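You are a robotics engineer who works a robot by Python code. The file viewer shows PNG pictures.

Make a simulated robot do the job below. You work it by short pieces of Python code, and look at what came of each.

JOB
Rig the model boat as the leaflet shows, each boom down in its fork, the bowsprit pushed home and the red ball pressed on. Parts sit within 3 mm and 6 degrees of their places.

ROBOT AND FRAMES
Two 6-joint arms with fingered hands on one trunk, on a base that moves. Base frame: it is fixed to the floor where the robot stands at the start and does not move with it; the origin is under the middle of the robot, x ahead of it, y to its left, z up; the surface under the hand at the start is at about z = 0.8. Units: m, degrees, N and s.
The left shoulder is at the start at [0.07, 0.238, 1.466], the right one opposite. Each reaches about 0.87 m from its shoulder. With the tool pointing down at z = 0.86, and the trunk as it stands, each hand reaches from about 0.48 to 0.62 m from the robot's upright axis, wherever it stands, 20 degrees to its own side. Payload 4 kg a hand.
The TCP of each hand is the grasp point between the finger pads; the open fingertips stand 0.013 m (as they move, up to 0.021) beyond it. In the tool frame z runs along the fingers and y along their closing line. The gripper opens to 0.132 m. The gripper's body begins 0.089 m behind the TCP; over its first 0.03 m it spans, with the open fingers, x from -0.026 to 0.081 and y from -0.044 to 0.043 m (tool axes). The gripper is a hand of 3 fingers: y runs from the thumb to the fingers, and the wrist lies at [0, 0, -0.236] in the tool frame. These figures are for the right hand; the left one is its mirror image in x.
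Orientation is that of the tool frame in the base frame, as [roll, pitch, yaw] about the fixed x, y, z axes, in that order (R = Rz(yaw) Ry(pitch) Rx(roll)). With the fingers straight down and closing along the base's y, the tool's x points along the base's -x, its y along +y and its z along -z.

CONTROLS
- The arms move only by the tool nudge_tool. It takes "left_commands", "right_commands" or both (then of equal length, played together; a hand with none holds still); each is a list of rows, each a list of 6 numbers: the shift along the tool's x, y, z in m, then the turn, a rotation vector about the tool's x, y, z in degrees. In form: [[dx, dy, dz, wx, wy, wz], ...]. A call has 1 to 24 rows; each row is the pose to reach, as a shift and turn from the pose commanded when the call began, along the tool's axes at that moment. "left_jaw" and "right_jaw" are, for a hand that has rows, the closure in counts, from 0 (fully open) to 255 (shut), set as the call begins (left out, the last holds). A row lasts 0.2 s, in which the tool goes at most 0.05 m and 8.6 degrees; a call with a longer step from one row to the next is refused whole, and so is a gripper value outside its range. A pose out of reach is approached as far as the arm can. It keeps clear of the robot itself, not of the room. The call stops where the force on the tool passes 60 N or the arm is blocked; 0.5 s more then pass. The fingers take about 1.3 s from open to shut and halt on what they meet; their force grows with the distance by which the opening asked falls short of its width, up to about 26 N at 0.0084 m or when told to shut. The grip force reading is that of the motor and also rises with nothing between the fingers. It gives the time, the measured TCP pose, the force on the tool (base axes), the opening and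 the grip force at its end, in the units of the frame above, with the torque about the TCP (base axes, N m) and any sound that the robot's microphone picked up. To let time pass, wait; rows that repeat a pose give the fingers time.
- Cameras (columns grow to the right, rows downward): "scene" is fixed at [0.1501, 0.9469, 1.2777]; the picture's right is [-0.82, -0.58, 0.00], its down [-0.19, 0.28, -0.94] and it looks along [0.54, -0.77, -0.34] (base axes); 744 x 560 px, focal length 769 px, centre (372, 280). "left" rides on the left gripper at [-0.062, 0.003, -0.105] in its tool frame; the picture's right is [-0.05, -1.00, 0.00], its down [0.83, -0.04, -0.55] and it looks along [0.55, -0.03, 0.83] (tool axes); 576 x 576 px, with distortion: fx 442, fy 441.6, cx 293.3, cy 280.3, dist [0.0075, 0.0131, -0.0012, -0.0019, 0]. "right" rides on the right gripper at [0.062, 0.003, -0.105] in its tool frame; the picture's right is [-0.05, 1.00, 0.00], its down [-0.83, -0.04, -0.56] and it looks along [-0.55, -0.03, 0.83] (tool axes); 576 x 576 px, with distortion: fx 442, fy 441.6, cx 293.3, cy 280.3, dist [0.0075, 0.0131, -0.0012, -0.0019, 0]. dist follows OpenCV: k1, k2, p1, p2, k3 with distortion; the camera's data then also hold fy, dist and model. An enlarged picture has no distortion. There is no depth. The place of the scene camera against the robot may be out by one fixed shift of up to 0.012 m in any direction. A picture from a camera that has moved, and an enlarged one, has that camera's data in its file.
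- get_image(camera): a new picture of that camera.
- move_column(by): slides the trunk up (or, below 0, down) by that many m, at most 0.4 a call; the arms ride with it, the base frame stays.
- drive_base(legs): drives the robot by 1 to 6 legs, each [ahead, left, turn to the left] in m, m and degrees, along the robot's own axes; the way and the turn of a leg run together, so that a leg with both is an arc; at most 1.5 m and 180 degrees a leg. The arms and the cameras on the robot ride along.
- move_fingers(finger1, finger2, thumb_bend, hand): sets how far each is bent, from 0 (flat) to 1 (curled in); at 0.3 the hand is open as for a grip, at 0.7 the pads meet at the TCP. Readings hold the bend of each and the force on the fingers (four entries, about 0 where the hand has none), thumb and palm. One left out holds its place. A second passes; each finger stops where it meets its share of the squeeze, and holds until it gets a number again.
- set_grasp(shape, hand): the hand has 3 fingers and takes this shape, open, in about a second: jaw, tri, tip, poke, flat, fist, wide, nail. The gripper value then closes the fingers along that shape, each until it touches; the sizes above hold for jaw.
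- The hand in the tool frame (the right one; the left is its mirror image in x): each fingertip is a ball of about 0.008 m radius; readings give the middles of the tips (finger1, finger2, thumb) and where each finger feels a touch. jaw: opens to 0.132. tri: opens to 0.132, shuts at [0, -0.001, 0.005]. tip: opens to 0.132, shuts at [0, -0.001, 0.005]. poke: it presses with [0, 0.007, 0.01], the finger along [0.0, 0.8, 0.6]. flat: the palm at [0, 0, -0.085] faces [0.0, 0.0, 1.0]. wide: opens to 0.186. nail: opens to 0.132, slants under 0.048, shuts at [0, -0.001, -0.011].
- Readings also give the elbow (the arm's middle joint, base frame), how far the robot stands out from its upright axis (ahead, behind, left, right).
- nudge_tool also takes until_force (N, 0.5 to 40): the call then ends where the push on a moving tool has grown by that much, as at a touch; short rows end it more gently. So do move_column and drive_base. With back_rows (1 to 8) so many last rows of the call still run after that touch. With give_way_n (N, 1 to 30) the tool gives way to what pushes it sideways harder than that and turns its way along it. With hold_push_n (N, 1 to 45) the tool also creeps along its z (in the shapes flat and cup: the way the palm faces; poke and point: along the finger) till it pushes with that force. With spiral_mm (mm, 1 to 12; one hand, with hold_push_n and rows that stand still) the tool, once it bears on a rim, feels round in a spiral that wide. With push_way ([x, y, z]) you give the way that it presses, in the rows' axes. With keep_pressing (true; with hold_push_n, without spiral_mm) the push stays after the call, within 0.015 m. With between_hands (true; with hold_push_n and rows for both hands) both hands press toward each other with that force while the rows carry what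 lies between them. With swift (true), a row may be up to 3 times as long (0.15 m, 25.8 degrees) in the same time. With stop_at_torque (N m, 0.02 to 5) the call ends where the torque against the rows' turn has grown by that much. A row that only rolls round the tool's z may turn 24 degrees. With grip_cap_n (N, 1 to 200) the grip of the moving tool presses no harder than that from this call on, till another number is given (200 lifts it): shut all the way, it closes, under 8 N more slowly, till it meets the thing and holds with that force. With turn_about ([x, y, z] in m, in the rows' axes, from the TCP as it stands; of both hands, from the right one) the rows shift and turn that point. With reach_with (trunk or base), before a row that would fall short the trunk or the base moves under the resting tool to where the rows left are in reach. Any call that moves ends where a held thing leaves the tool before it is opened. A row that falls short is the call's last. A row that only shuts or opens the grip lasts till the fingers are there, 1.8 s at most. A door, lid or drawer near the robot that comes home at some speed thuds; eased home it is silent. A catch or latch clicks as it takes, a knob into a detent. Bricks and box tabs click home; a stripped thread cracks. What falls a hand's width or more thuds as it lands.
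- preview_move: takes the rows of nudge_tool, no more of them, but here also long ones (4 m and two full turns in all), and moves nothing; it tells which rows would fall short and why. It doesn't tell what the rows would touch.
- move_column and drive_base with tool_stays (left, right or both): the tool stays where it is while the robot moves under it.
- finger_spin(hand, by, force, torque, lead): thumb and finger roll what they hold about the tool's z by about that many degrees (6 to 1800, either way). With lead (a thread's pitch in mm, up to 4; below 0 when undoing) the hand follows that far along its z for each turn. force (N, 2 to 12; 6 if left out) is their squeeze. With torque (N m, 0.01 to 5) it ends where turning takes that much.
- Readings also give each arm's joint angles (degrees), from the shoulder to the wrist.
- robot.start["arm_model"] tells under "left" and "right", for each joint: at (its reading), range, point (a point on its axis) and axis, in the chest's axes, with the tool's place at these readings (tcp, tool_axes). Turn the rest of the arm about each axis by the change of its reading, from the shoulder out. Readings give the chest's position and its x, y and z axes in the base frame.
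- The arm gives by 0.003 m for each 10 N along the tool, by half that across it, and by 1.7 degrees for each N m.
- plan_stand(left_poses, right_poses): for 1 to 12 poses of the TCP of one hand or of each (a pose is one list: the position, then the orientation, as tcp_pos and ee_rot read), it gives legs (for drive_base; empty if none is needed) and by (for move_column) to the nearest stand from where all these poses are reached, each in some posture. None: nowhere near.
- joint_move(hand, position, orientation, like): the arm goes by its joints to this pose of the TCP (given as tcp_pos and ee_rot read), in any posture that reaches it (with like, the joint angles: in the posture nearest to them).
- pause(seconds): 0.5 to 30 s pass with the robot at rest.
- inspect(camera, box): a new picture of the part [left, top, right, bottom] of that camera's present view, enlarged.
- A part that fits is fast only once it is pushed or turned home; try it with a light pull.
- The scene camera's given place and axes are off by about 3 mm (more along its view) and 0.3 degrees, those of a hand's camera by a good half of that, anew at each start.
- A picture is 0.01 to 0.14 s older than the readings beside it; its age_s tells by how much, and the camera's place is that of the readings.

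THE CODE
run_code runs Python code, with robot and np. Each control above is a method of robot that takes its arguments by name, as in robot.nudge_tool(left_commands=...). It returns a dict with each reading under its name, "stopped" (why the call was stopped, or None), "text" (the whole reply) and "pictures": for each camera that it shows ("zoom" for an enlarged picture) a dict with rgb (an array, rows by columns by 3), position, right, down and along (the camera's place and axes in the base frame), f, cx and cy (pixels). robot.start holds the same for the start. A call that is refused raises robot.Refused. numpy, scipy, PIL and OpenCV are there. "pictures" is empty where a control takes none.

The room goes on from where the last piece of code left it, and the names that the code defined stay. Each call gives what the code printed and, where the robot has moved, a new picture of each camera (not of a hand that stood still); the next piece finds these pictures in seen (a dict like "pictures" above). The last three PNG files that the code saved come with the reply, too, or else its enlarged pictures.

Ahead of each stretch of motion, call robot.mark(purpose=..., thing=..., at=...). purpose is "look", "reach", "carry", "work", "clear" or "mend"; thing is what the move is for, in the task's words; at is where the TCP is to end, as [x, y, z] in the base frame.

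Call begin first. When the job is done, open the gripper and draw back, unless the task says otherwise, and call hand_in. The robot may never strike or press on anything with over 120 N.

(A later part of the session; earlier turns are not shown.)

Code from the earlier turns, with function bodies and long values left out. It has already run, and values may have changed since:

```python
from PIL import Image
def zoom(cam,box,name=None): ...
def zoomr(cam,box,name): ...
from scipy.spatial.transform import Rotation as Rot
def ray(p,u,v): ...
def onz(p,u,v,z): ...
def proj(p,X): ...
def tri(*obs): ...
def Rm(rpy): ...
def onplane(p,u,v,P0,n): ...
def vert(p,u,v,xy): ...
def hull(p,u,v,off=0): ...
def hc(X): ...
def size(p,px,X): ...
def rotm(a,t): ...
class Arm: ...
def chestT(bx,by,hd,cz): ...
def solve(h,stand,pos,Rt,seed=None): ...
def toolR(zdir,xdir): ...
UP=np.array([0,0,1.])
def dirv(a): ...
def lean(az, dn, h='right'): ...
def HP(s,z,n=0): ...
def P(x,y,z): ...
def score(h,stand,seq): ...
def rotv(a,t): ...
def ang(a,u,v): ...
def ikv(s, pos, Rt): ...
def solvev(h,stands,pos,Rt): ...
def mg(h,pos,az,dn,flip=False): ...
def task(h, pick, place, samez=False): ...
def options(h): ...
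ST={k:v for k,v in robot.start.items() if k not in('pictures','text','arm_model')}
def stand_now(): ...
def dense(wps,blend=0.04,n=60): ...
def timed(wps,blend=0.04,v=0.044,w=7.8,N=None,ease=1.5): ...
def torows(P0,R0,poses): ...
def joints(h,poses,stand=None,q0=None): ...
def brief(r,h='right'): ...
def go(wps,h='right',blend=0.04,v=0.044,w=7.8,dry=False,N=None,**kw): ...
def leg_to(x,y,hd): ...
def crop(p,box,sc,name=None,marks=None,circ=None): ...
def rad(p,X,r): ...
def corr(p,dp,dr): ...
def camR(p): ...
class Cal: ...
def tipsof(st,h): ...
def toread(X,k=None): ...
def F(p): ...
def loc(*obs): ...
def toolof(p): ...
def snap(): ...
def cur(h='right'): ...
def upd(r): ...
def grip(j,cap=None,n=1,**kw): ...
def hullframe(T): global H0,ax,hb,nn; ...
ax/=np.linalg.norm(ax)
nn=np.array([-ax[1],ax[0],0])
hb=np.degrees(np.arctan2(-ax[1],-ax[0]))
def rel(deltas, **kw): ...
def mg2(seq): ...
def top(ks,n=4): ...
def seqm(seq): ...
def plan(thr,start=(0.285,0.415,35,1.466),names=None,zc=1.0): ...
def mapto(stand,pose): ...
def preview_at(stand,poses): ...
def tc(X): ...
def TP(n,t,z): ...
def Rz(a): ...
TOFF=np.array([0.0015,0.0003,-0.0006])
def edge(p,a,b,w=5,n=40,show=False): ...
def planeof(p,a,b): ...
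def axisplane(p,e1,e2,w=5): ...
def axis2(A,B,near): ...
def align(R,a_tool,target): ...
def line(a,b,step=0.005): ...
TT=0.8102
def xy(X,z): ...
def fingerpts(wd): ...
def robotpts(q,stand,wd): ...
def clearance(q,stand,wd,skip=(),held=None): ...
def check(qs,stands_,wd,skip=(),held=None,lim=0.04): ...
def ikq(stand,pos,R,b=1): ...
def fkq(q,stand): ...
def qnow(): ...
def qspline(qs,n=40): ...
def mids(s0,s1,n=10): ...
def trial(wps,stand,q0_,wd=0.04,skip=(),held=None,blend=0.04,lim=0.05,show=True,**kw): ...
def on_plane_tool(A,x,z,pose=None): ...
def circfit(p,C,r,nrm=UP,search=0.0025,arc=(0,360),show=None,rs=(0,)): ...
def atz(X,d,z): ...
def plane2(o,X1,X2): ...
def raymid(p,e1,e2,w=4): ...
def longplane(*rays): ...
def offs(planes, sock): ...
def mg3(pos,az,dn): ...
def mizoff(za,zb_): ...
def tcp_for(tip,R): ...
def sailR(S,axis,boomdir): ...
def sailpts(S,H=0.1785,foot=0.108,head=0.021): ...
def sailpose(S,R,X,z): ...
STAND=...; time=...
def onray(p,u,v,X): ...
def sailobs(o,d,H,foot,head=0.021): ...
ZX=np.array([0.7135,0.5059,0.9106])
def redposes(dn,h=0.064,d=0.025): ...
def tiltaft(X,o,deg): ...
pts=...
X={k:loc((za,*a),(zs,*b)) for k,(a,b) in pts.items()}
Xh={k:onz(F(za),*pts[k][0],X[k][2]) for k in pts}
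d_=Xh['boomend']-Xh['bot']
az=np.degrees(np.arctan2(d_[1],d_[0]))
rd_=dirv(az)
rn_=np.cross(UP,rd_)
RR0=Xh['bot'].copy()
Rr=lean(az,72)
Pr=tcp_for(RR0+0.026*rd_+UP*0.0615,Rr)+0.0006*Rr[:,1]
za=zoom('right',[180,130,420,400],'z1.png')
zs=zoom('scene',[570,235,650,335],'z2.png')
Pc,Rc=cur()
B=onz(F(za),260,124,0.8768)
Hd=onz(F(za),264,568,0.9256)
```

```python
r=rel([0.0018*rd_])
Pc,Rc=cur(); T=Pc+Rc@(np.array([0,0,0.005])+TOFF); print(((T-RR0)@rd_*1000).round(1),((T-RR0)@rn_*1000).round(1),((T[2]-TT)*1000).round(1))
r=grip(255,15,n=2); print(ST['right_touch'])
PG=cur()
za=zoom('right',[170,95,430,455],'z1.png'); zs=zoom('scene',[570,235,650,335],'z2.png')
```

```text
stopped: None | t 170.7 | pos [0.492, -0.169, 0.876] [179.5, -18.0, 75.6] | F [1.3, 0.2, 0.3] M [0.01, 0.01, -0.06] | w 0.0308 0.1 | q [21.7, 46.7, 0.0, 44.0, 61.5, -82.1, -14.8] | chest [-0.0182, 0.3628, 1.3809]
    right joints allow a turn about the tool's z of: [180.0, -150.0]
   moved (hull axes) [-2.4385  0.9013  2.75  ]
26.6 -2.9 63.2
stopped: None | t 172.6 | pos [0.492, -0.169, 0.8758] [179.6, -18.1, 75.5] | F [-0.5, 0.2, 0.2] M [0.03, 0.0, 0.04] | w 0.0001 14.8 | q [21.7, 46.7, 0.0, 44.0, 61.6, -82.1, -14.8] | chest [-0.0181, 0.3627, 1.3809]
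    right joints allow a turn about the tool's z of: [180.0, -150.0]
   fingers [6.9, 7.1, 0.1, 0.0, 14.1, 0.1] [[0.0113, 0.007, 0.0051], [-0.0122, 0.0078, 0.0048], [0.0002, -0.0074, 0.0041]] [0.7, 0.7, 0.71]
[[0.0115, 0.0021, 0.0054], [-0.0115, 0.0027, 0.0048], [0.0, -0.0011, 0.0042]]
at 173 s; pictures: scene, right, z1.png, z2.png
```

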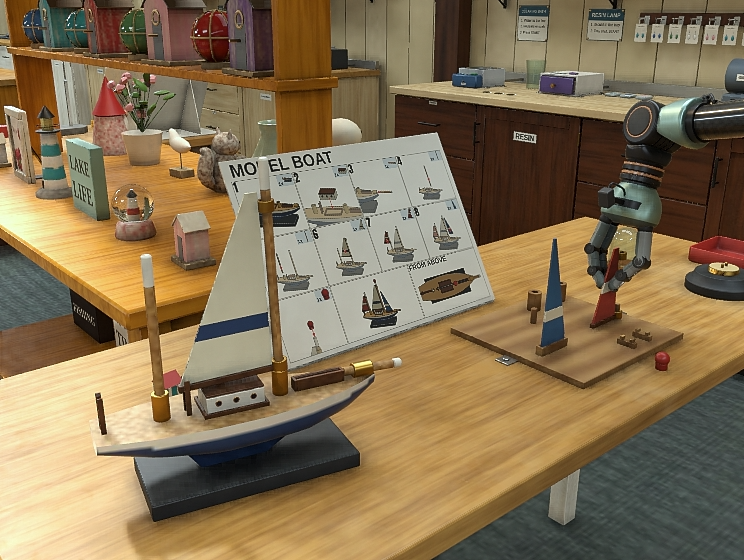

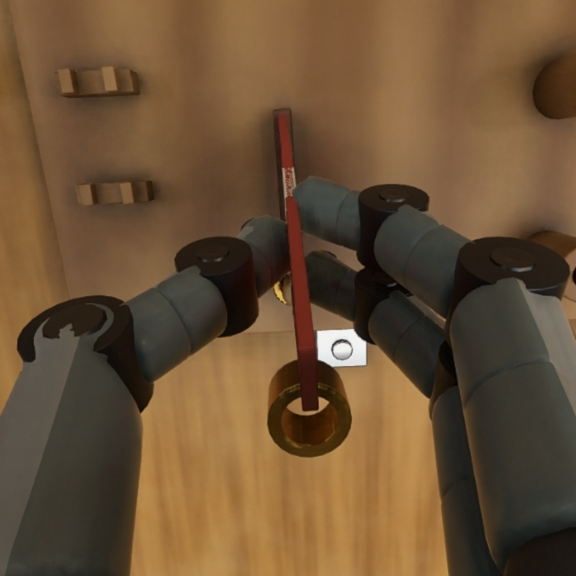

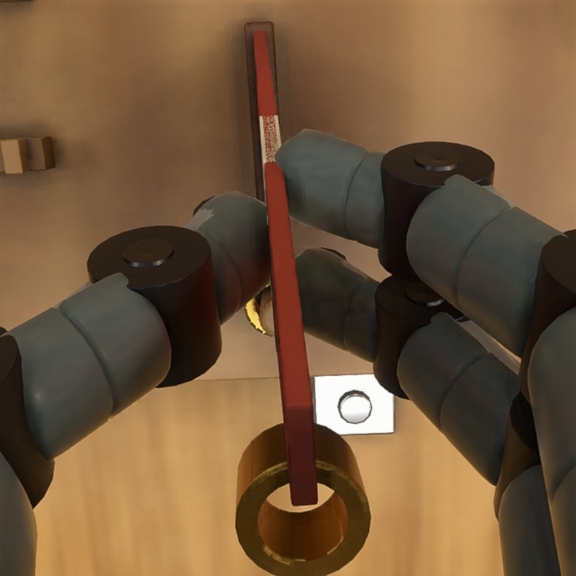

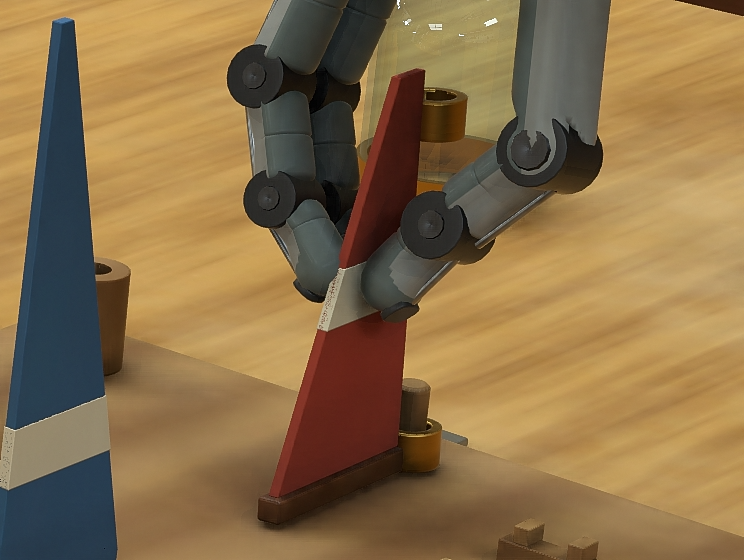

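```python
robot.mark(purpose='carry',thing='red sail',at=[0.725,0.527,0.977])
r=rel([UP*z for z in (0.003,0.008,0.015,0.024,0.035,0.048)],until_force=4)
print(ST['right_touch'],ST['right_finger forces'])
za=zoom('right',[170,95,430,470],'z1.png'); zs=zoom('scene',[570,205,660,315],'z2.png')
```

```text
stopped: None | t 175.1 | pos [0.4908, -0.1666, 0.9242] [179.6, -18.1, 75.5] | F [0.8, 0.1, 0.8] M [-0.01, 0.02, -0.03] | w 0.0001 15.0 | q [16.9, 51.9, 0.0, 55.6, 67.1, -86.3, -7.4] | chest [-0.0183, 0.3627, 1.3809]
    right joints allow a turn about the tool's z of: [180.0, -160.0]
   moved (hull axes) [-2.0036 -0.3428 45.4983]
[[0.0119, 0.0022, 0.0048], [-0.0112, 0.0017, 0.0049], [-0.0001, -0.0008, 0.0044]] [6.9, 7.2, 0.1, 0.1, 14.2, 0.0]
at 175 s; pictures: scene, right, z1.png, z2.png
```

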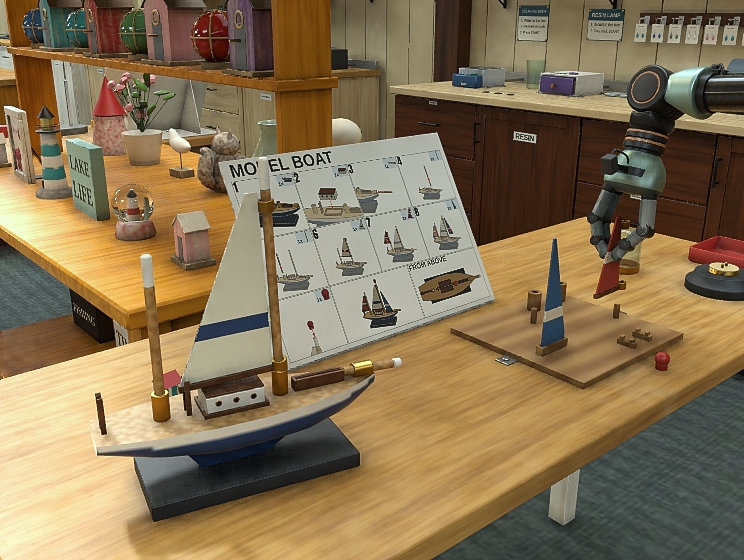

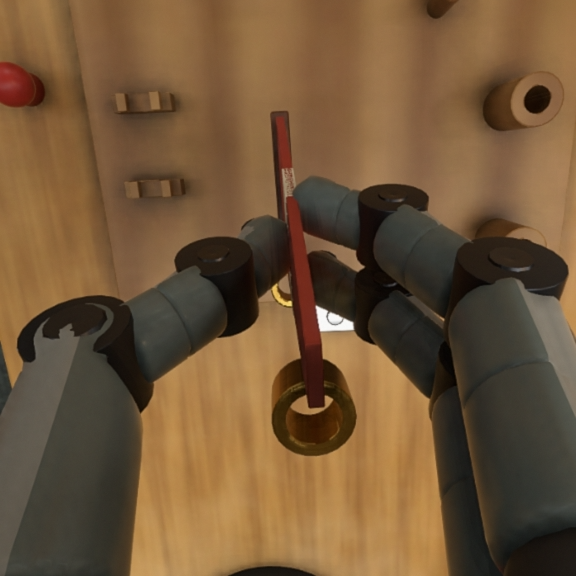

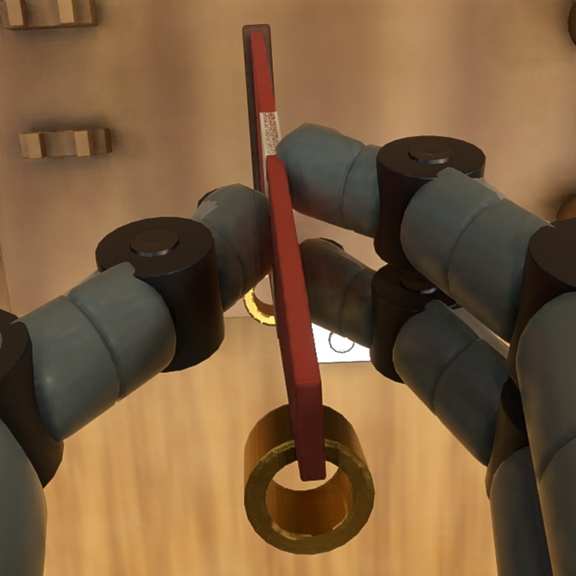

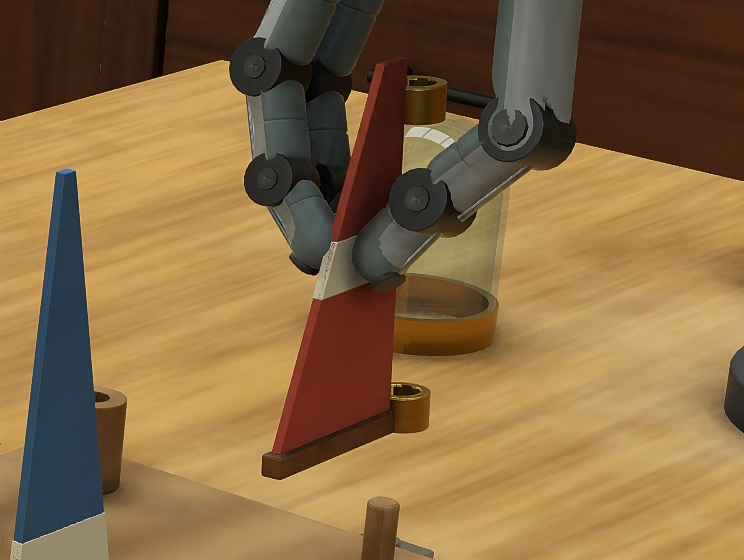

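```python
from scipy.optimize import least_squares
RM={'top':(0,0,106.4),'bot':(0,0,11.6),'boomend':(67.5,0,7.3),'foot':(65.6,0,8.2),'bandlo':(47.5,0,50.6),'bandhi':(40.6,0,66.6),'headaft':(19.8,0,115.4),'headfwd':(8,0,115.4)}
def fitbody(model,obs,o0,R0):
    # obs: list of (picture, {name:(u,v)}, weight); returns origin, R
    Q=[(F(p),d,w) for p,d,w in obs]
    def f(x):
        R=Rot.from_rotvec(x[3:6]).as_matrix()@R0; out=[]
        for i,(q,d,w) in enumerate(Q):
            for k,uv in d.items():
                X=o0+x[:3]+R@(np.array(model[k])/1000); sc=q['f']/((X-q['position'])@q['along'])/1000
                e=(proj(q,X)-uv)/sc
                if i>0: e=e-x[6:8]
                out+=list(e*w)
        return np.r_[out,x[6:8]*0.3]
    s=least_squares(f,np.zeros(8),x_scale=[1e-3]*3+[1e-2]*3+[1,1]); print('rms mm',np.sqrt(np.mean(s.fun**2)).round(2),'scene offset',s.x[6:].round(2))
    return o0+s.x[:3],Rot.from_rotvec(s.x[3:6]).as_matrix()@R0
Pc,Rc=cur()
o,R=fitbody(RM,[(za,{'top':(309.5,495),'boomend':(256.5,25),'foot':(257,33),'bandlo':(268,112),'bandhi':(274.5,155),'headaft':(307,380),'headfwd':(314,479)},2),
 (zs,{'top':(424,81),'bot':(409,389),'boomend':(270,455),'foot':(277,453),'bandlo':(317,298),'bandhi':(335,242),'headaft':(384,61),'headfwd':(402,57)},1)],RR0+UP*0.046,np.c_[rd_,rn_,UP])
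print(o,R.round(3)); print(proj(F(za),o+R@np.array([0,0.0085,0.0116])))
def setS(o,R,Pc,Rc,H): return dict(top=Rc.T@(o+R[:,2]*H-Pc),bot=Rc.T@(o+R[:,2]*0.0116-Pc),a=Rc.T@R[:,2],b=Rc.T@R[:,0])
SR=setS(o,R,Pc,Rc,0.1064); print(SR)
Rq=sailR(SR,UP,dirv(hb)); print(Rq[:,2],Rot.from_matrix(Rq).as_euler('xyz',degrees=True))
hovr=sailpose(SR,Rq,ZX,1.052+0.0116+0.02); seatr=sailpose(SR,Rq,ZX,0.9106+0.0116); print(hovr[0],seatr[0], Rq.T@(ZX+UP*0.1414-seatr[0]))
HR=sailpts(SR,0.1038,0.068,0.02)
for st in [(0,0.40,20,1.38),(0,0.36,25,1.38),(0.01,0.39,22,1.38)]:
    J=joints('right',[(seatr[0]+UP*z,Rq) for z in np.linspace(0.165,0,12)],st,[62,-6,55,9,-100,57]); print(st,J[[0,-1]].round(0).tolist()); check(J,st,0.004,('red','redrings'),None,0.05)
```

```text
rms mm 0.49 scene offset [-2.13  1.6 ]
[ 0.4815 -0.1888  0.8582] [[ 0.261 -0.962  0.075]
 [ 0.965  0.261 -0.01 ]
 [-0.01   0.075  0.997]]
[237.4352 297.5188]
{'top': array([-0.0098,  0.0031, -0.0472]), 'bot': array([-0.0399, -0.0045,  0.0424]), 'a': array([ 0.3168,  0.0799, -0.9451]), 'b': array([0.9479, 0.0068, 0.3184])}
[ 0.2182  0.2432 -0.9451] [175.1684 -18.472   63.0347]
[0.7253 0.5272 1.1366] [0.7253 0.5272 0.9752] [ 0.0013  0.0059 -0.0803]
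(0, 0.4, 20, 1.38) [[60.0, -8.0, 56.0, 3.0, -99.0, 55.0, 15.0], [52.0, -7.0, 41.0, 3.0, -76.0, 53.0, 16.0]]
  clearance mm: {'miz': (1, 11), 'white': (12, 11), 'main': (27, 11), 'whiterings': (41, 10), 'fittings': (47, 11)}
(0, 0.36, 25, 1.38) [[60.0, -6.0, 57.0, 3.0, -99.0, 58.0, 16.0], [51.0, -5.0, 43.0, 3.0, -76.0, 56.0, 18.0]]
  clearance mm: {'miz': (1, 11), 'white': (12, 11), 'main': (26, 11), 'whiterings': (41, 10), 'fittings': (47, 11)}
(0.01, 0.39, 22, 1.38) [[57.0, -7.0, 62.0, 3.0, -102.0, 56.0, 13.0], [48.0, -7.0, 49.0, 3.0, -79.0, 54.0, 16.0]]
  clearance mm: {'miz': (1, 11), 'white': (12, 11), 'main': (25, 11), 'whiterings': (41, 10), 'fittings': (47, 11)}
at 175 s; pictures: none, as the robot has not moved
```

```python
pl_=robot.get_image(camera='left')['pictures']['left']; Image.fromarray(pl_['rgb']).save('l.png')
print(pl_['position'],pl_['right'],pl_['down'],pl_['along'],ST['left_tcp_pos'],ST['left_elbow'],ST['stands out'],ST['robot x, y, heading'])
for uv in [(305,420),(250,487),(510,478),(358,280),(400,350)]:
    print(uv,[onz(pl_,*uv,z).round(2) for z in (0,0.2,0.5)])
```

```text
[0.1755 0.7219 0.7397] [ 0.1552 -0.9879 -0.0012] [-0.8206 -0.1296  0.5567] [-0.5501 -0.0854 -0.8308] [0.1132, 0.7123, 0.6363] [-0.1097, 0.6713, 1.0905] [0.503, 0.265, 0.415, 0.709] [-0.0175, 0.3657, 6.0]
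(305, 420) [array([-0.73,  0.55,  0.  ]), array([-0.49,  0.6 ,  0.2 ]), array([-0.12,  0.67,  0.5 ])]
(250, 487) [array([-1.06,  0.66,  0.  ]), array([-0.72,  0.67,  0.2 ]), array([-0.22,  0.7 ,  0.5 ])]
(510, 478) [array([-0.89, -0.07,  0.  ]), array([-0.6 ,  0.14,  0.2 ]), array([-0.17,  0.46,  0.5 ])]
(358, 280) [array([-0.29,  0.52,  0.  ]), array([-0.17,  0.57,  0.2 ]), array([0.02, 0.66, 0.5 ])]
(400, 350) [array([-0.46,  0.38,  0.  ]), array([-0.29,  0.47,  0.2 ]), array([-0.03,  0.61,  0.5 ])]
at 175 s; pictures: l.png
```

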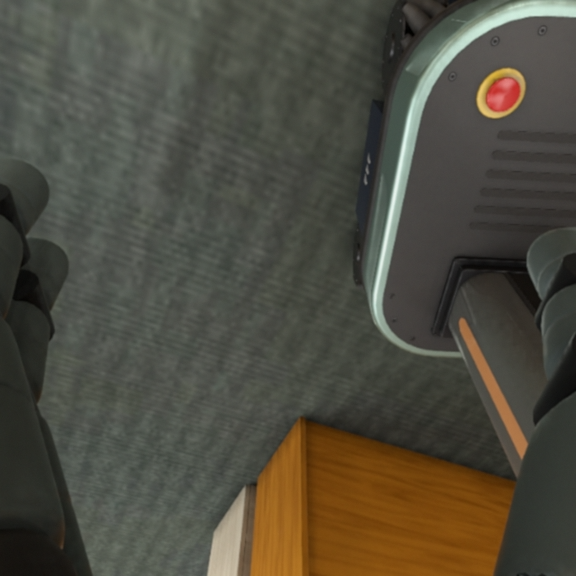

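```python
st=(0.0,0.385,22,1.38)
hv=mapto(st,hovr); print(hv[0])
Pc,Rc=cur()
W=[(Pc+np.array([0.035,0.02,0.15]),Rc),hv]
ps,J=trial([cur()]+W,stand_now(),qnow(),wd=0.004,skip=('red','redrings'),held=HR,blend=0.08,lim=0.08,v=0.04)
s0=np.array(stand_now()); SS=np.array([s0+(np.array(st)-s0)*f for f in np.linspace(0,1,25)])
check(np.tile(J[-1],(25,1)),SS,0.004,('red','redrings'),HR,0.08)
t=robot.preview_move(right_commands=torows(*cur(),ps+[mapto(st,seatr)]))['text']; print(t[:300])
print(leg_to(*st[:3]))
```

```text
[0.7189 0.3024 1.1375]
18 rows; min margin 3.5 max j2 57.0 max dq [4. 6. 7. 7. 4. 6.]
[[  16.   53.   58.   68.  -87.   -6.   28.]
 [  22.   57.   68.   70.  -98.    5.   17.]
 [  30.   47.   79.   61. -105.   24.   10.]
 [  40.   24.   83.   37. -111.   39.    4.]
 [  48.    7.   76.   18. -109.   46.    6.]
 [  59.   -7.   57.    3.  -99.   56.   16.]]
  clearance mm: {'holders': (21, 0), 'jib': (61, 5), 'table': (64, 0), 'main': (78, 17)}
  clearance mm: {'miz': (10, 24), 'main': (31, 9), 'white': (31, 16), 'whiterings': (40, 13)}
every row is in reach
right fingertips at the last pose, as now bent (base frame): [[0.73, 0.306, 0.975], [0.714, 0.289, 0.968], [0.712, 0.307, 0.971]]
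[0.0217197720571282, 0.014540273331353755, 16.0]
at 175 s; pictures: scene
```

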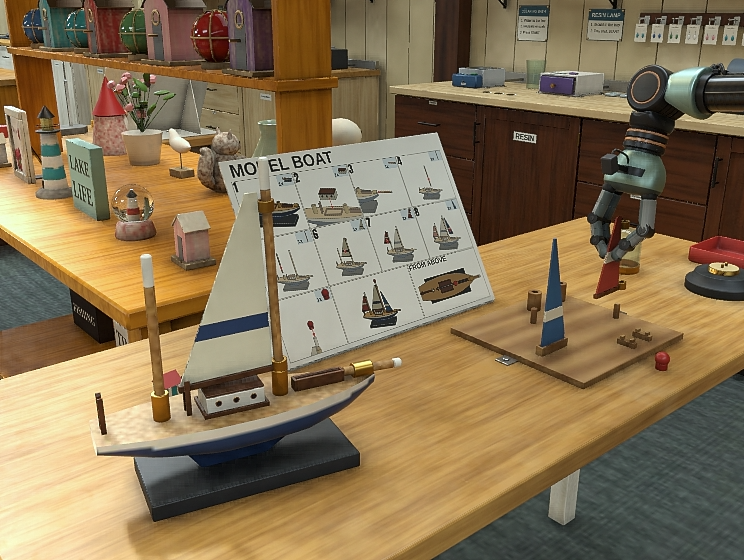

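```python
W=[(Pc+np.array([0.055,0.02,0.125]),Rc),(np.array([0.70,0.10,1.11]),Rot.from_rotvec(0.6*Rot.from_matrix(hv[1]@Rc.T).as_rotvec()).as_matrix()@Rc),hv]
ps,J=trial([cur()]+W,stand_now(),qnow(),wd=0.004,skip=('red','redrings'),held=HR,blend=0.08,lim=0.08,v=0.04)
t=robot.preview_move(right_commands=torows(*cur(),ps))['text']; print(t[:100])
cl={}
for q in J[3:]:
    for k,v in clearance(q[:6],stand_now(),0.004,('red','redrings'),HR).items(): cl[k]=min(cl.get(k,9),v)
if 'every row is in reach' in t and min(cl.values())>0.035:
    r=go(W,blend=0.08,v=0.04)
    print(cur()[0]-hv[0], ST['right_finger forces'])
    if not r['stopped'] and np.linalg.norm(cur()[0]-hv[0])<0.007 and ST['right_finger forces'][4]>8:
        r=robot.drive_base(legs=[leg_to(*st[:3])]); STAND+=1; upd(r); brief(r); print(ST['robot x, y, heading'])
        time.sleep(1.5); snap(); print(cur()[0]-hovr[0])
else: print(cl)
```

```text
18 rows; min margin 9.3 max j2 53.0 max dq [5. 5. 3. 5. 4. 5.]
[[  17.   52.   57.   67.  -87.   -6.   28.]
 [  29.   52.   62.   62.  -99.    2.   16.]
 [  39.   41.   67.   51. -105.   17.   10.]
 [  50.   22.   64.   31. -105.   31.   10.]
 [  55.    8.   63.   17. -103.   43.   12.]
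 [  59.   -7.   57.    3.  -99.   56.   16.]]
  clearance mm: {'holders': (20, 0), 'table': (64, 0), 'jib': (77, 4), 'main': (78, 17)}
every row is in reach
right fingertips at the last pose, as now bent (base frame): [[0.73, 0.306, 1.
stopped: None | t 179.9 | pos [0.7165, 0.3014, 1.1368] [174.9, -18.6, 47.4] | F [-0.6, 0.1, 0.0] M [0.01, 0.01, 0.03] | w 0.0001 15.3 | q [59.8, -7.1, 0.0, 56.9, 3.1, -98.7, 55.9] | chest [-0.0179, 0.3659, 1.3788]
    right joints allow a turn about the tool's z of: [110.0, -220.0]
[-0.0023 -0.0013 -0.0009] [6.9, 6.9, 0.0, 0.1, 13.8, 0.0]
stopped: None | t 181.6 | pos [0.7233, 0.5274, 1.1365] [175.1, -18.0, 63.3] | F [0.8, -0.1, -0.7] M [-0.03, 0.01, -0.01] | w 0.0001 14.9 | q [60.4, -7.1, 0.0, 55.8, 3.0, -98.8, 55.9] | chest [-0.0, 0.387, 1.3813]
[-0.0014, 0.3833, 22.1]
[-0.0009  0.0016 -0.0003]
at 182 s; pictures: scene, right, left
```

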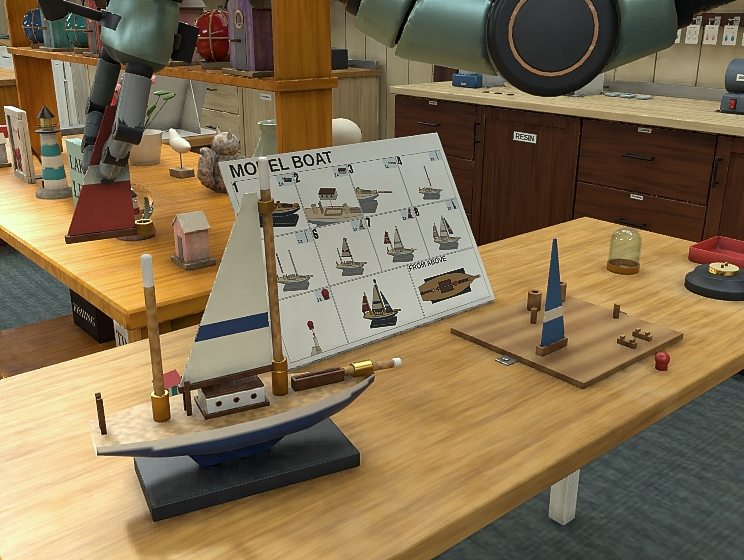

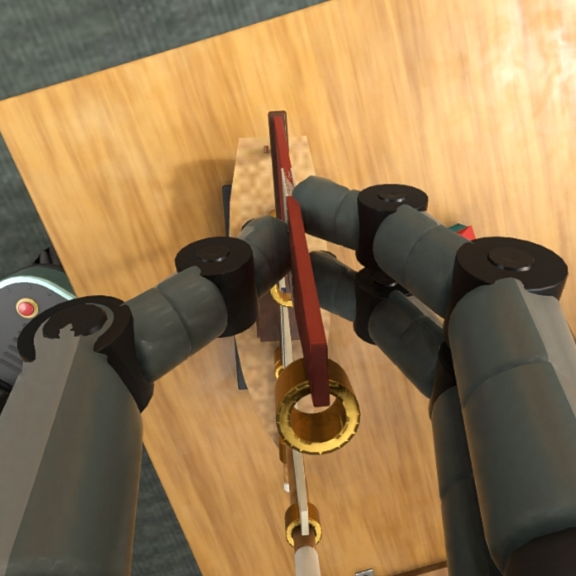

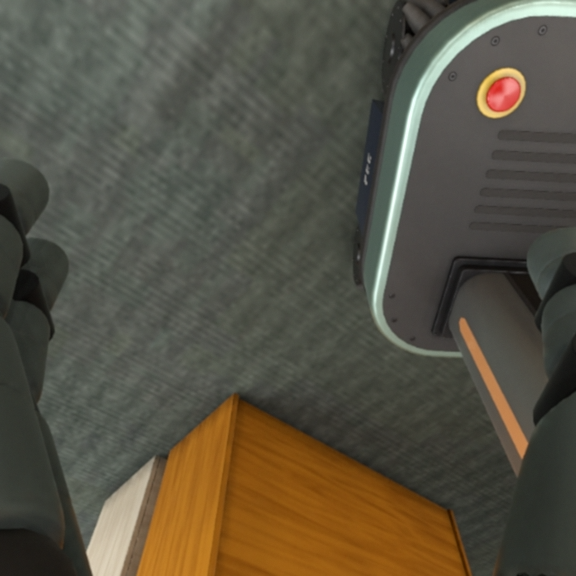

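```python
za=zoom('right',[170,95,430,470],'z1.png'); zs=zoom('scene',[40,70,200,290],'z2.png'); zb=zoom('right',[240,260,340,380],'z3.png')
Pc,Rc=cur(); MZ=np.array([ZX[0],ZX[1],1.052])
print(proj(F(zb),[Pc+Rc@SR['bot'],MZ,ZX]),proj(F(zs),[Pc+Rc@SR['bot'],Pc+Rc@SR['top'],MZ]))
```

```text
[[ 279.427   133.5337]
 [ 276.6501   47.8725]
 [ 232.973  -161.8987]] [[362.017  388.4335]
 [332.0254 118.1456]
 [371.2194 471.6798]]
at 182 s; pictures: z1.png, z2.png, z3.png
```

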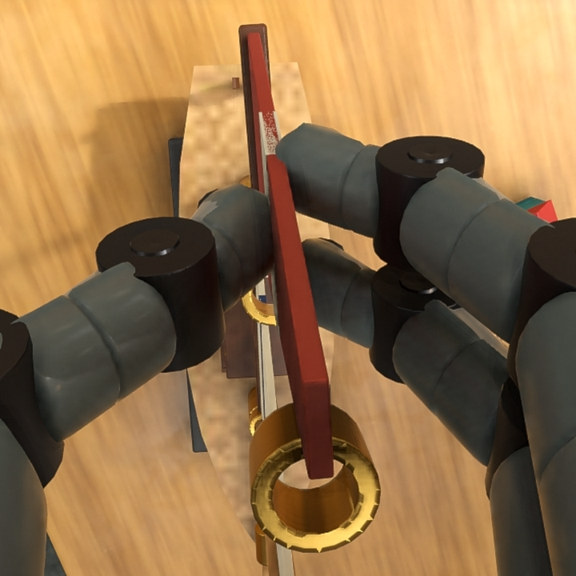

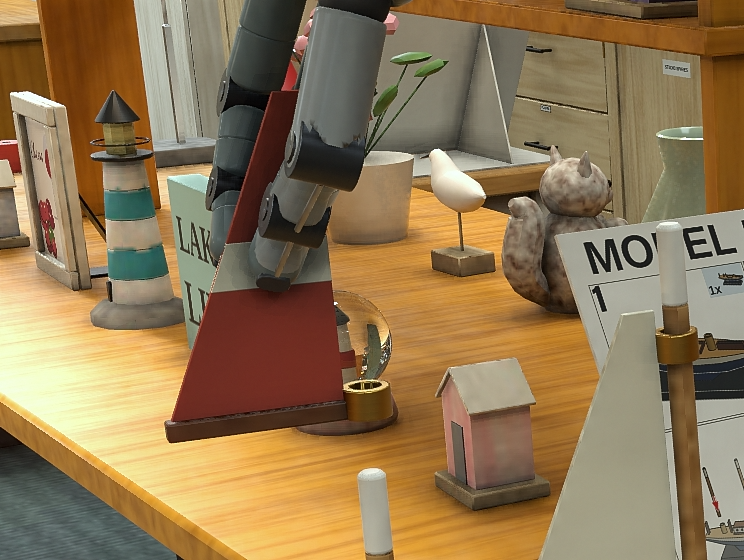

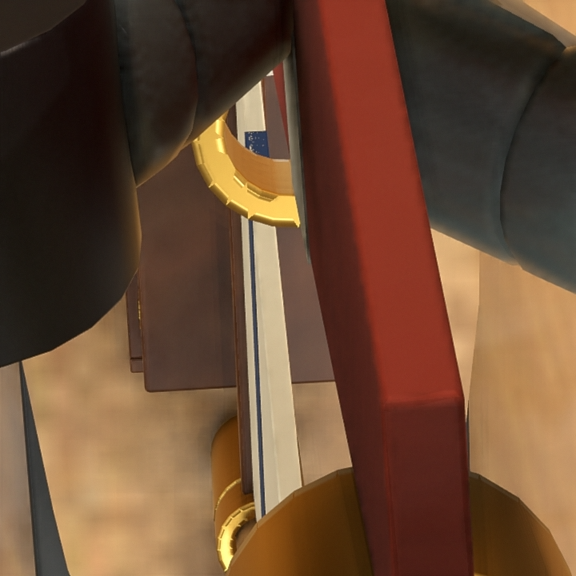

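```python
zc=zoom('right',[255,255,315,315],'z1.png'); zd=zoom('right',[240,105,330,245],'z2.png'); zs=zoom('scene',[55,170,175,280],'z3.png')
print(proj(F(zc),[Pc+Rc@SR['bot'],MZ])); print(proj(F(zd),[HP(-0.1403,0.9205,-0.0067),HP(-0.0843,0.9106,-0.0085),HP(-0.0843,0.9106,0)])); print(proj(F(zs),[Pc+Rc@SR['bot'],MZ]))
```

```text
[[319.6539 315.4675]
 [314.1002 144.145 ]]
[[209.8614 187.7116]
 [215.514  496.8523]
 [260.3571 494.8579]]
[[510.634  267.8669]
 [529.0387 434.3596]]
at 182 s; pictures: z1.png, z2.png, z3.png
```

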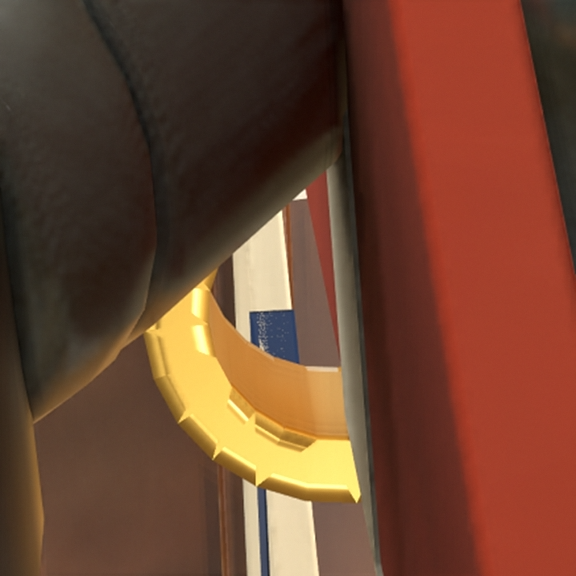

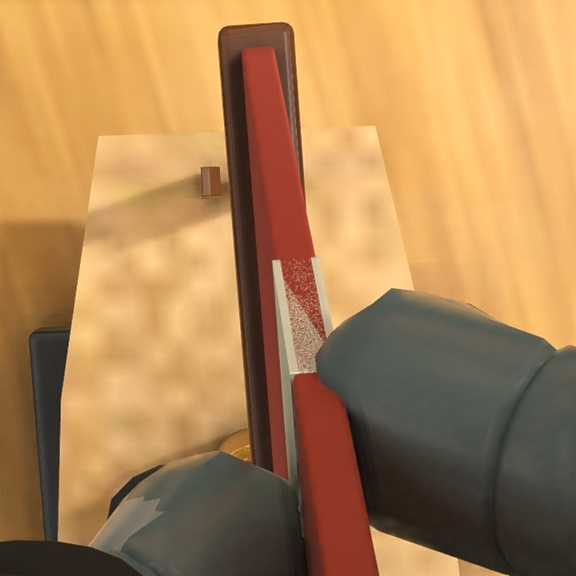

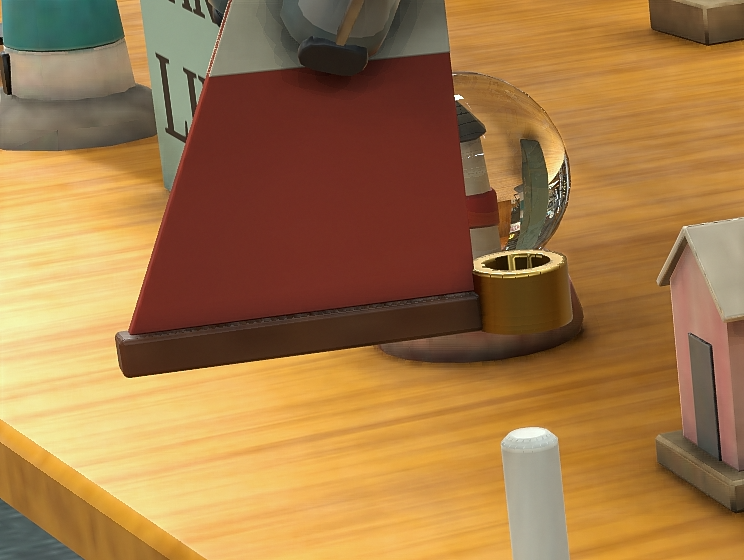

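```python
RM['botL']=(0,8.5,11.6)
cb=circfit(zc,onray(zc,346,308,Pc+Rc@SR['bot']),0.0085,nrm=Rc@SR['a'],arc=(90,200),rs=(0,),search=0.001,show='c1.png')
zt=zoom('right',[260,345,380,465],'z1.png'); zs4=zoom('scene',[60,85,170,205],'z2.png')
```

```text
circ 2.14 [347.  318.7] 0
at 182 s; pictures: c1.png, z1.png, z2.png
```

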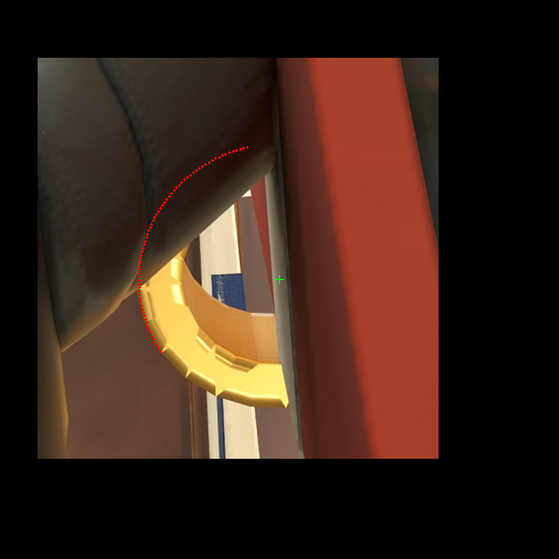

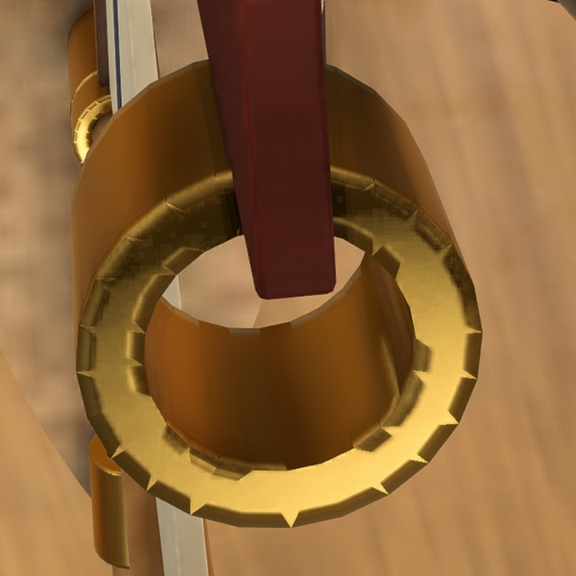

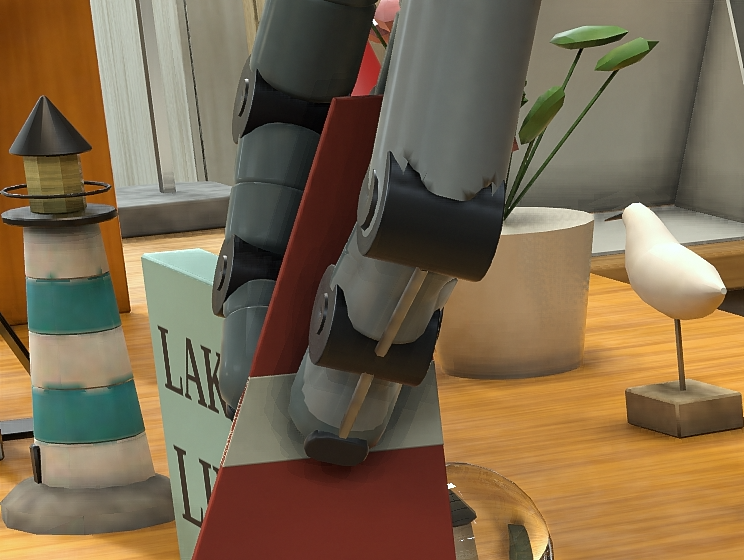

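```python
def fitbody(model,hand,scene,o0,R0):
    Q=[(F(p),d,2,0) for p,d in hand]+[(F(p),d,1,1) for p,d in scene]
    def f(x):
        R=Rot.from_rotvec(x[3:6]).as_matrix()@R0; out=[]
        for q,d,w,s_ in Q:
            for k,uv in d.items():
                X=o0+x[:3]+R@(np.array(model[k])/1000); sc=q['f']/((X-q['position'])@q['along'])/1000
                e=(proj(q,X)-uv)/sc
                if s_: e=e-x[6:8]
                out+=list(e*w)
        return np.r_[out,x[6:8]*0.15]
    s=least_squares(f,np.zeros(8),x_scale=[1e-3]*3+[1e-2]*3+[1,1]); print('rms mm',np.sqrt(np.mean(s.fun**2)).round(2),'scene offset',s.x[6:].round(2)); 
    return o0+s.x[:3],Rot.from_rotvec(s.x[3:6]).as_matrix()@R0
o,R=fitbody(RM,[(zt,{'top':(279.5,344),'headfwd':(296,296)}),(zc,{'bot':(343,312)}),(zd,{'boomend':(256,24),'foot':(259,47),'bandlo':(299,259),'bandhi':(304,374)}),(za,{'headaft':(313,380)})],
  [(zs,{'bot':(520,263),'boomend':(121,334),'foot':(130,332)}),(zs4,{'headaft':(332,97),'bandhi':(248,377),'bandlo':(223,466)})],Pc+Rc@SR['bot']-0.0116*UP,np.c_[-ax,np.cross(UP,-ax),UP])
SR=setS(o,R,Pc,Rc,0.1064); print(SR)
print('ring',hc(Pc+Rc@SR['bot']),'axis tilt s,n deg',np.degrees(R[:,2]@ax),np.degrees(R[:,2]@nn),'boom az',np.degrees(np.arctan2(R[1,0],R[0,0])),hb, 'mast',hc(MZ))
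nring=hc(Pc+Rc@SR['bot'])[1]
print('scene ring',hc(onplane(F(zs),520,263,HP(0,1,nring),nn)),'scene mast',hc(onplane(F(zs),529,436,HP(0,1,0),nn)))
print('prong',hc(onz(F(zd),210.5,182,0.9205)),'stern',hc(onz(F(zd),237,130.5,0.883)))
```

```text
rms mm 0.37 scene offset [-1.64  0.74]
{'top': array([-0.0096,  0.0042, -0.0473]), 'bot': array([-0.0397, -0.0034,  0.0423]), 'a': array([ 0.3172,  0.08  , -0.945 ]), 'b': array([ 0.9483, -0.0222,  0.3165])}
ring [-0.0842 -0.0001  1.0837] axis tilt s,n deg -0.5228554275610662 -0.06694587165302024 boom az 63.09946033606534 61.11209106291089 mast [-0.0836  0.0002  1.052 ]
scene ring [-0.0822 -0.0001  1.0839] scene mast [-0.0836  0.      1.0517]
prong [-0.1412 -0.0065  0.9205] stern [-0.1514 -0.0007  0.883 ]
at 182 s; pictures: none, as the robot has not moved
```

```python
Rq=sailR(SR,UP,dirv(61.2))
tgt=sailpose(SR,Rq,HP(-0.0856,1,0.0001),1.052+0.0116+0.004)
print((hc(tgt[0])-hc(cur()[0]))*1000,np.degrees(Rot.from_matrix(Rq@cur()[1].T).as_rotvec()))
r=go([tgt],v=0.008)
time.sleep(0.3); snap()
zs=zoom('scene',[55,185,175,295],'z1.png'); zc=zoom('right',[255,255,315,315],'z2.png'); zd=zoom('right',[240,105,330,245],'z3.png')
Pc,Rc=cur(); print(hc(Pc+Rc@SR['bot']),hc(Pc+Rc@SR['top']))
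print(proj(F(zc),[Pc+Rc@SR['bot'],MZ])); print(proj(F(zd),[HP(-0.1403,0.9205,-0.0067)])); print(proj(F(zs),[Pc+Rc@SR['bot'],MZ]))
```

```text
[ -0.9235   1.0995 -15.8682] [ 0.4869 -0.2021 -1.8997]
stopped: None | t 182.8 | pos [0.7251, 0.528, 1.1222] [175.0, -18.4, 61.7] | F [-0.6, -0.8, -0.4] M [0.03, -0.02, 0.02] | w 0.0001 14.9 | q [58.9, -7.3, 0.0, 55.9, 2.2, -96.7, 57.4] | chest [-0.0009, 0.3859, 1.3795]
    right joints allow a turn about the tool's z of: [110.0, -230.0]
[-0.084   0.0007  1.07  ] [-0.0843  0.0002  1.1648]
[[344.1168 312.4291]
 [310.4713 215.6171]]
[191.4324 193.7342]
[[516.4471 261.8553]
 [529.0387 357.9596]]
at 183 s; pictures: scene, right, z1.png, z2.png, z3.png
```

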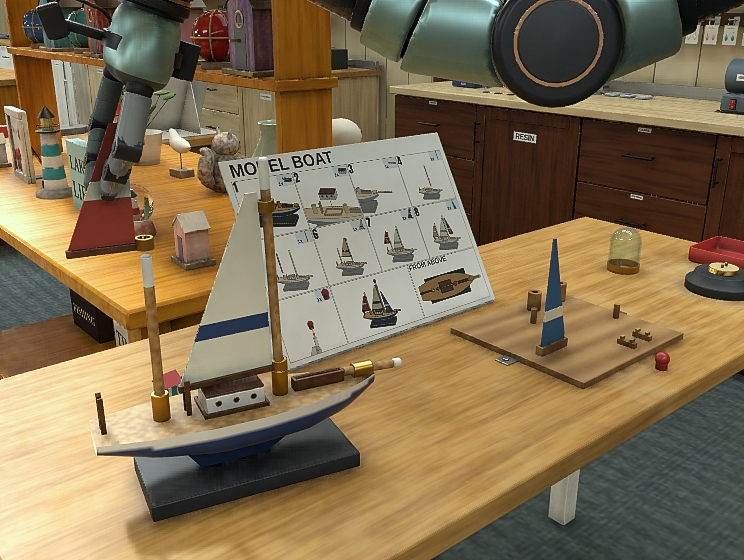

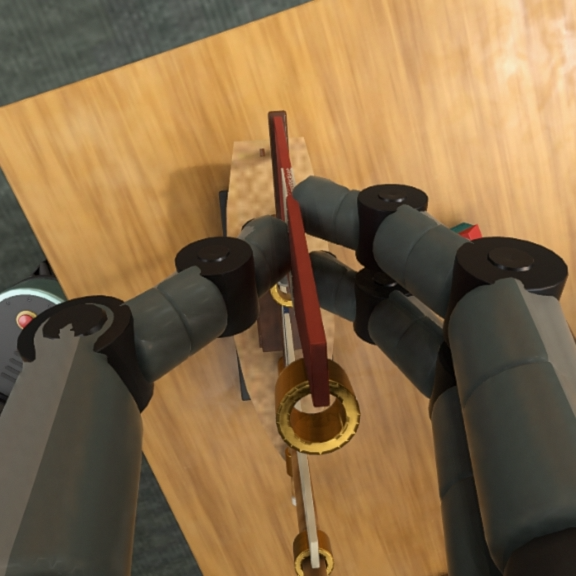

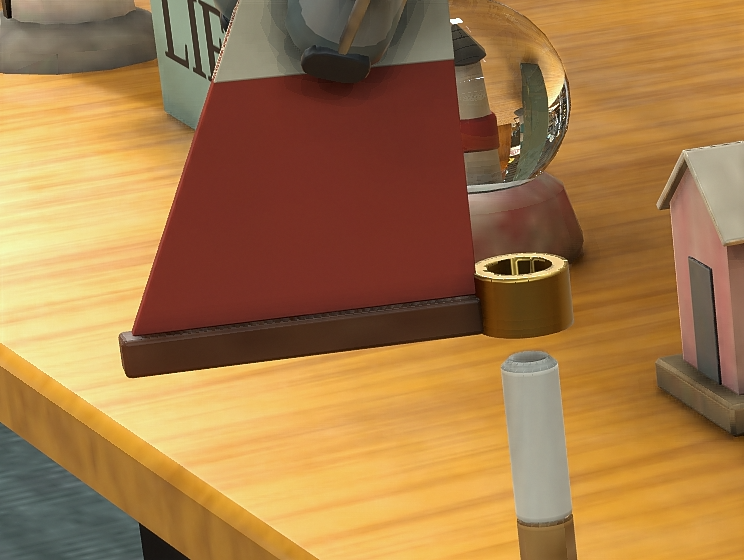

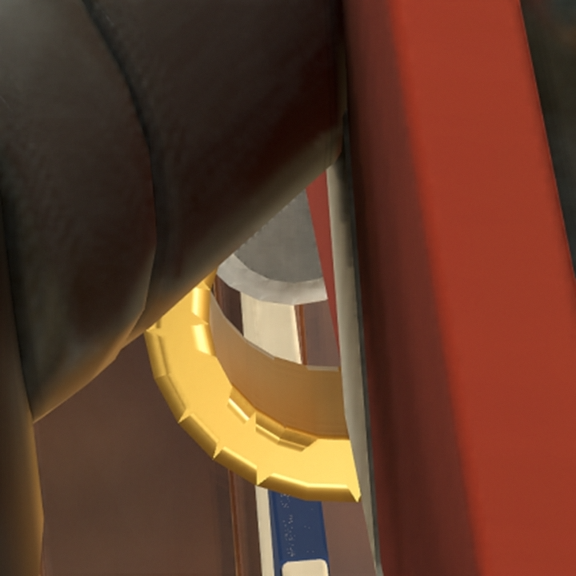

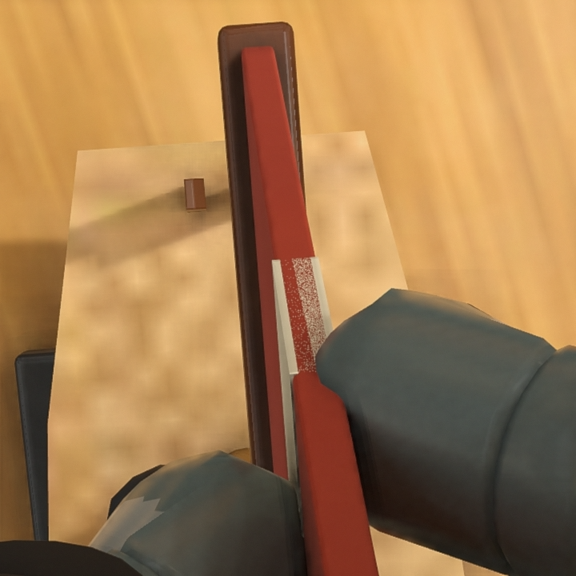

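```python
c=-0.0005*ax-0.0011*nn
r=rel([c-UP*0.001,c-UP*0.003,c-UP*0.006,c-UP*0.010,c-UP*0.016,c-UP*0.025,c-UP*0.035,c-UP*0.045],until_force=3)
zs=zoom('scene',[55,200,175,320],'z1.png'); zc=zoom('right',[240,245,360,385],'z2.png')
Pc,Rc=cur(); print(hc(Pc+Rc@SR['bot']),hc(Pc+Rc@SR['top'])); print(ST['right_finger forces'])
```

```text
stopped: None | t 185.4 | pos [0.7246, 0.5273, 1.0759] [175.0, -18.4, 61.7] | F [-0.3, -1.0, -0.7] M [0.01, -0.01, -0.04] | w 0.0001 14.9 | q [55.6, -7.2, 0.0, 53.7, 2.0, -91.2, 56.8] | chest [-0.001, 0.3858, 1.3795]
    right joints allow a turn about the tool's z of: [110.0, -230.0]
   moved (hull axes) [ -0.2846   0.201  -45.5705]
[-0.0844  0.0008  1.0244] [-0.0845  0.0005  1.1192]
[7.0, 6.5, 0.0, 0.1, 13.7, 0.1]
at 185 s; pictures: scene, right, z1.png, z2.png
```

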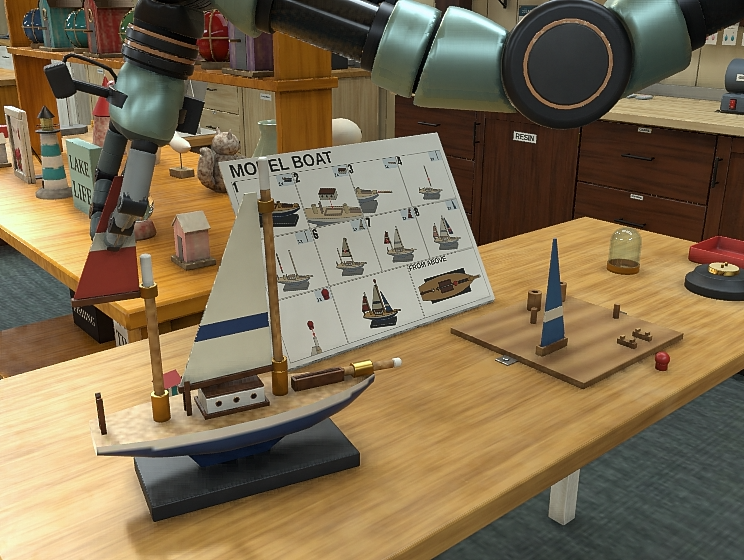

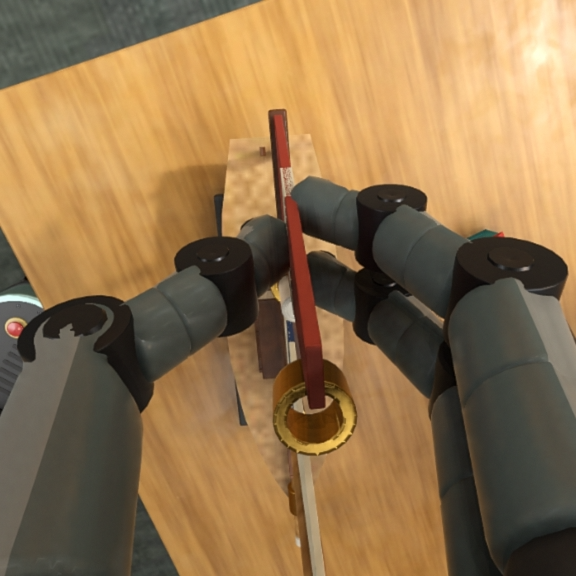

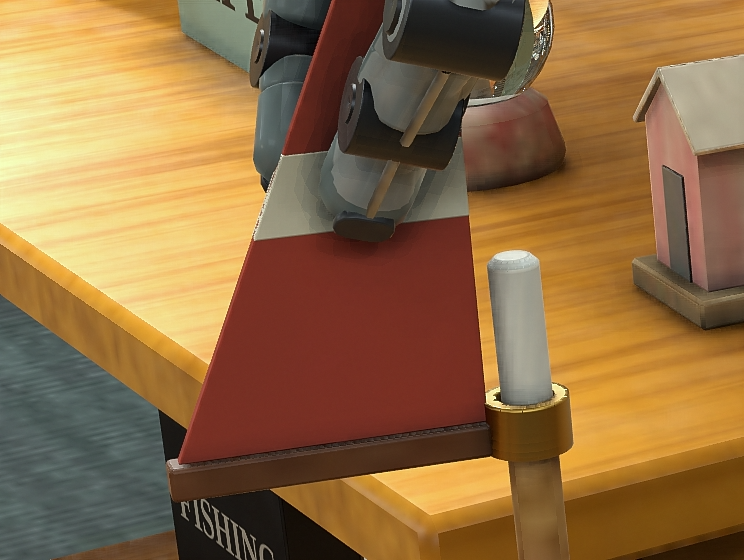

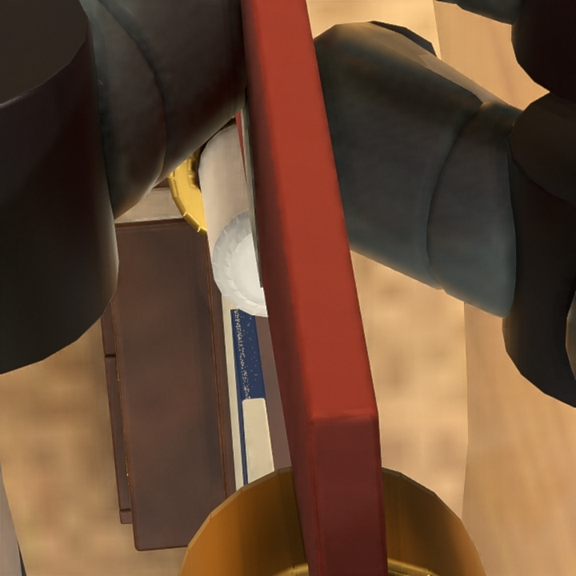

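```python
c=-0.0007*nn
r=rel([c-UP*d for d in (0.003,0.008,0.015,0.022,0.03,0.038,0.045,0.049,0.051)],until_force=3)
zs=zoom('scene',[75,215,195,425],'z1.png'); zt=zoom('right',[250,320,380,470],'z2.png'); zd=zoom('right',[240,105,330,245],'z3.png')
Pc,Rc=cur(); print(hc(Pc+Rc@SR['bot']),hc(Pc+Rc@SR['top'])); print(ST['right_finger forces'])
print(proj(F(zt),[Pc+Rc@SR['top'],HP(-0.0845,1.052,-0.0005)]))
```

```text
stopped: None | t 188.0 | pos [0.7236, 0.5287, 1.0253] [175.0, -18.4, 61.7] | F [0.4, -0.4, 0.2] M [0.0, 0.0, -0.02] | w 0.0001 15.0 | q [52.8, -7.1, 0.0, 49.5, 1.8, -84.3, 56.3] | chest [-0.0011, 0.3857, 1.3795]
    right joints allow a turn about the tool's z of: [110.0, -220.0]
   moved (hull axes) [ -0.4355  -3.1448 -52.2188]
[-0.0849 -0.0024  0.9721] [-0.0849 -0.0026  1.0669]
[7.2, 6.7, 0.0, 0.1, 13.6, 0.0]
[[297.4219 374.9763]
 [304.0188 239.3144]]
at 188 s; pictures: scene, right, z1.png, z2.png, z3.png
```

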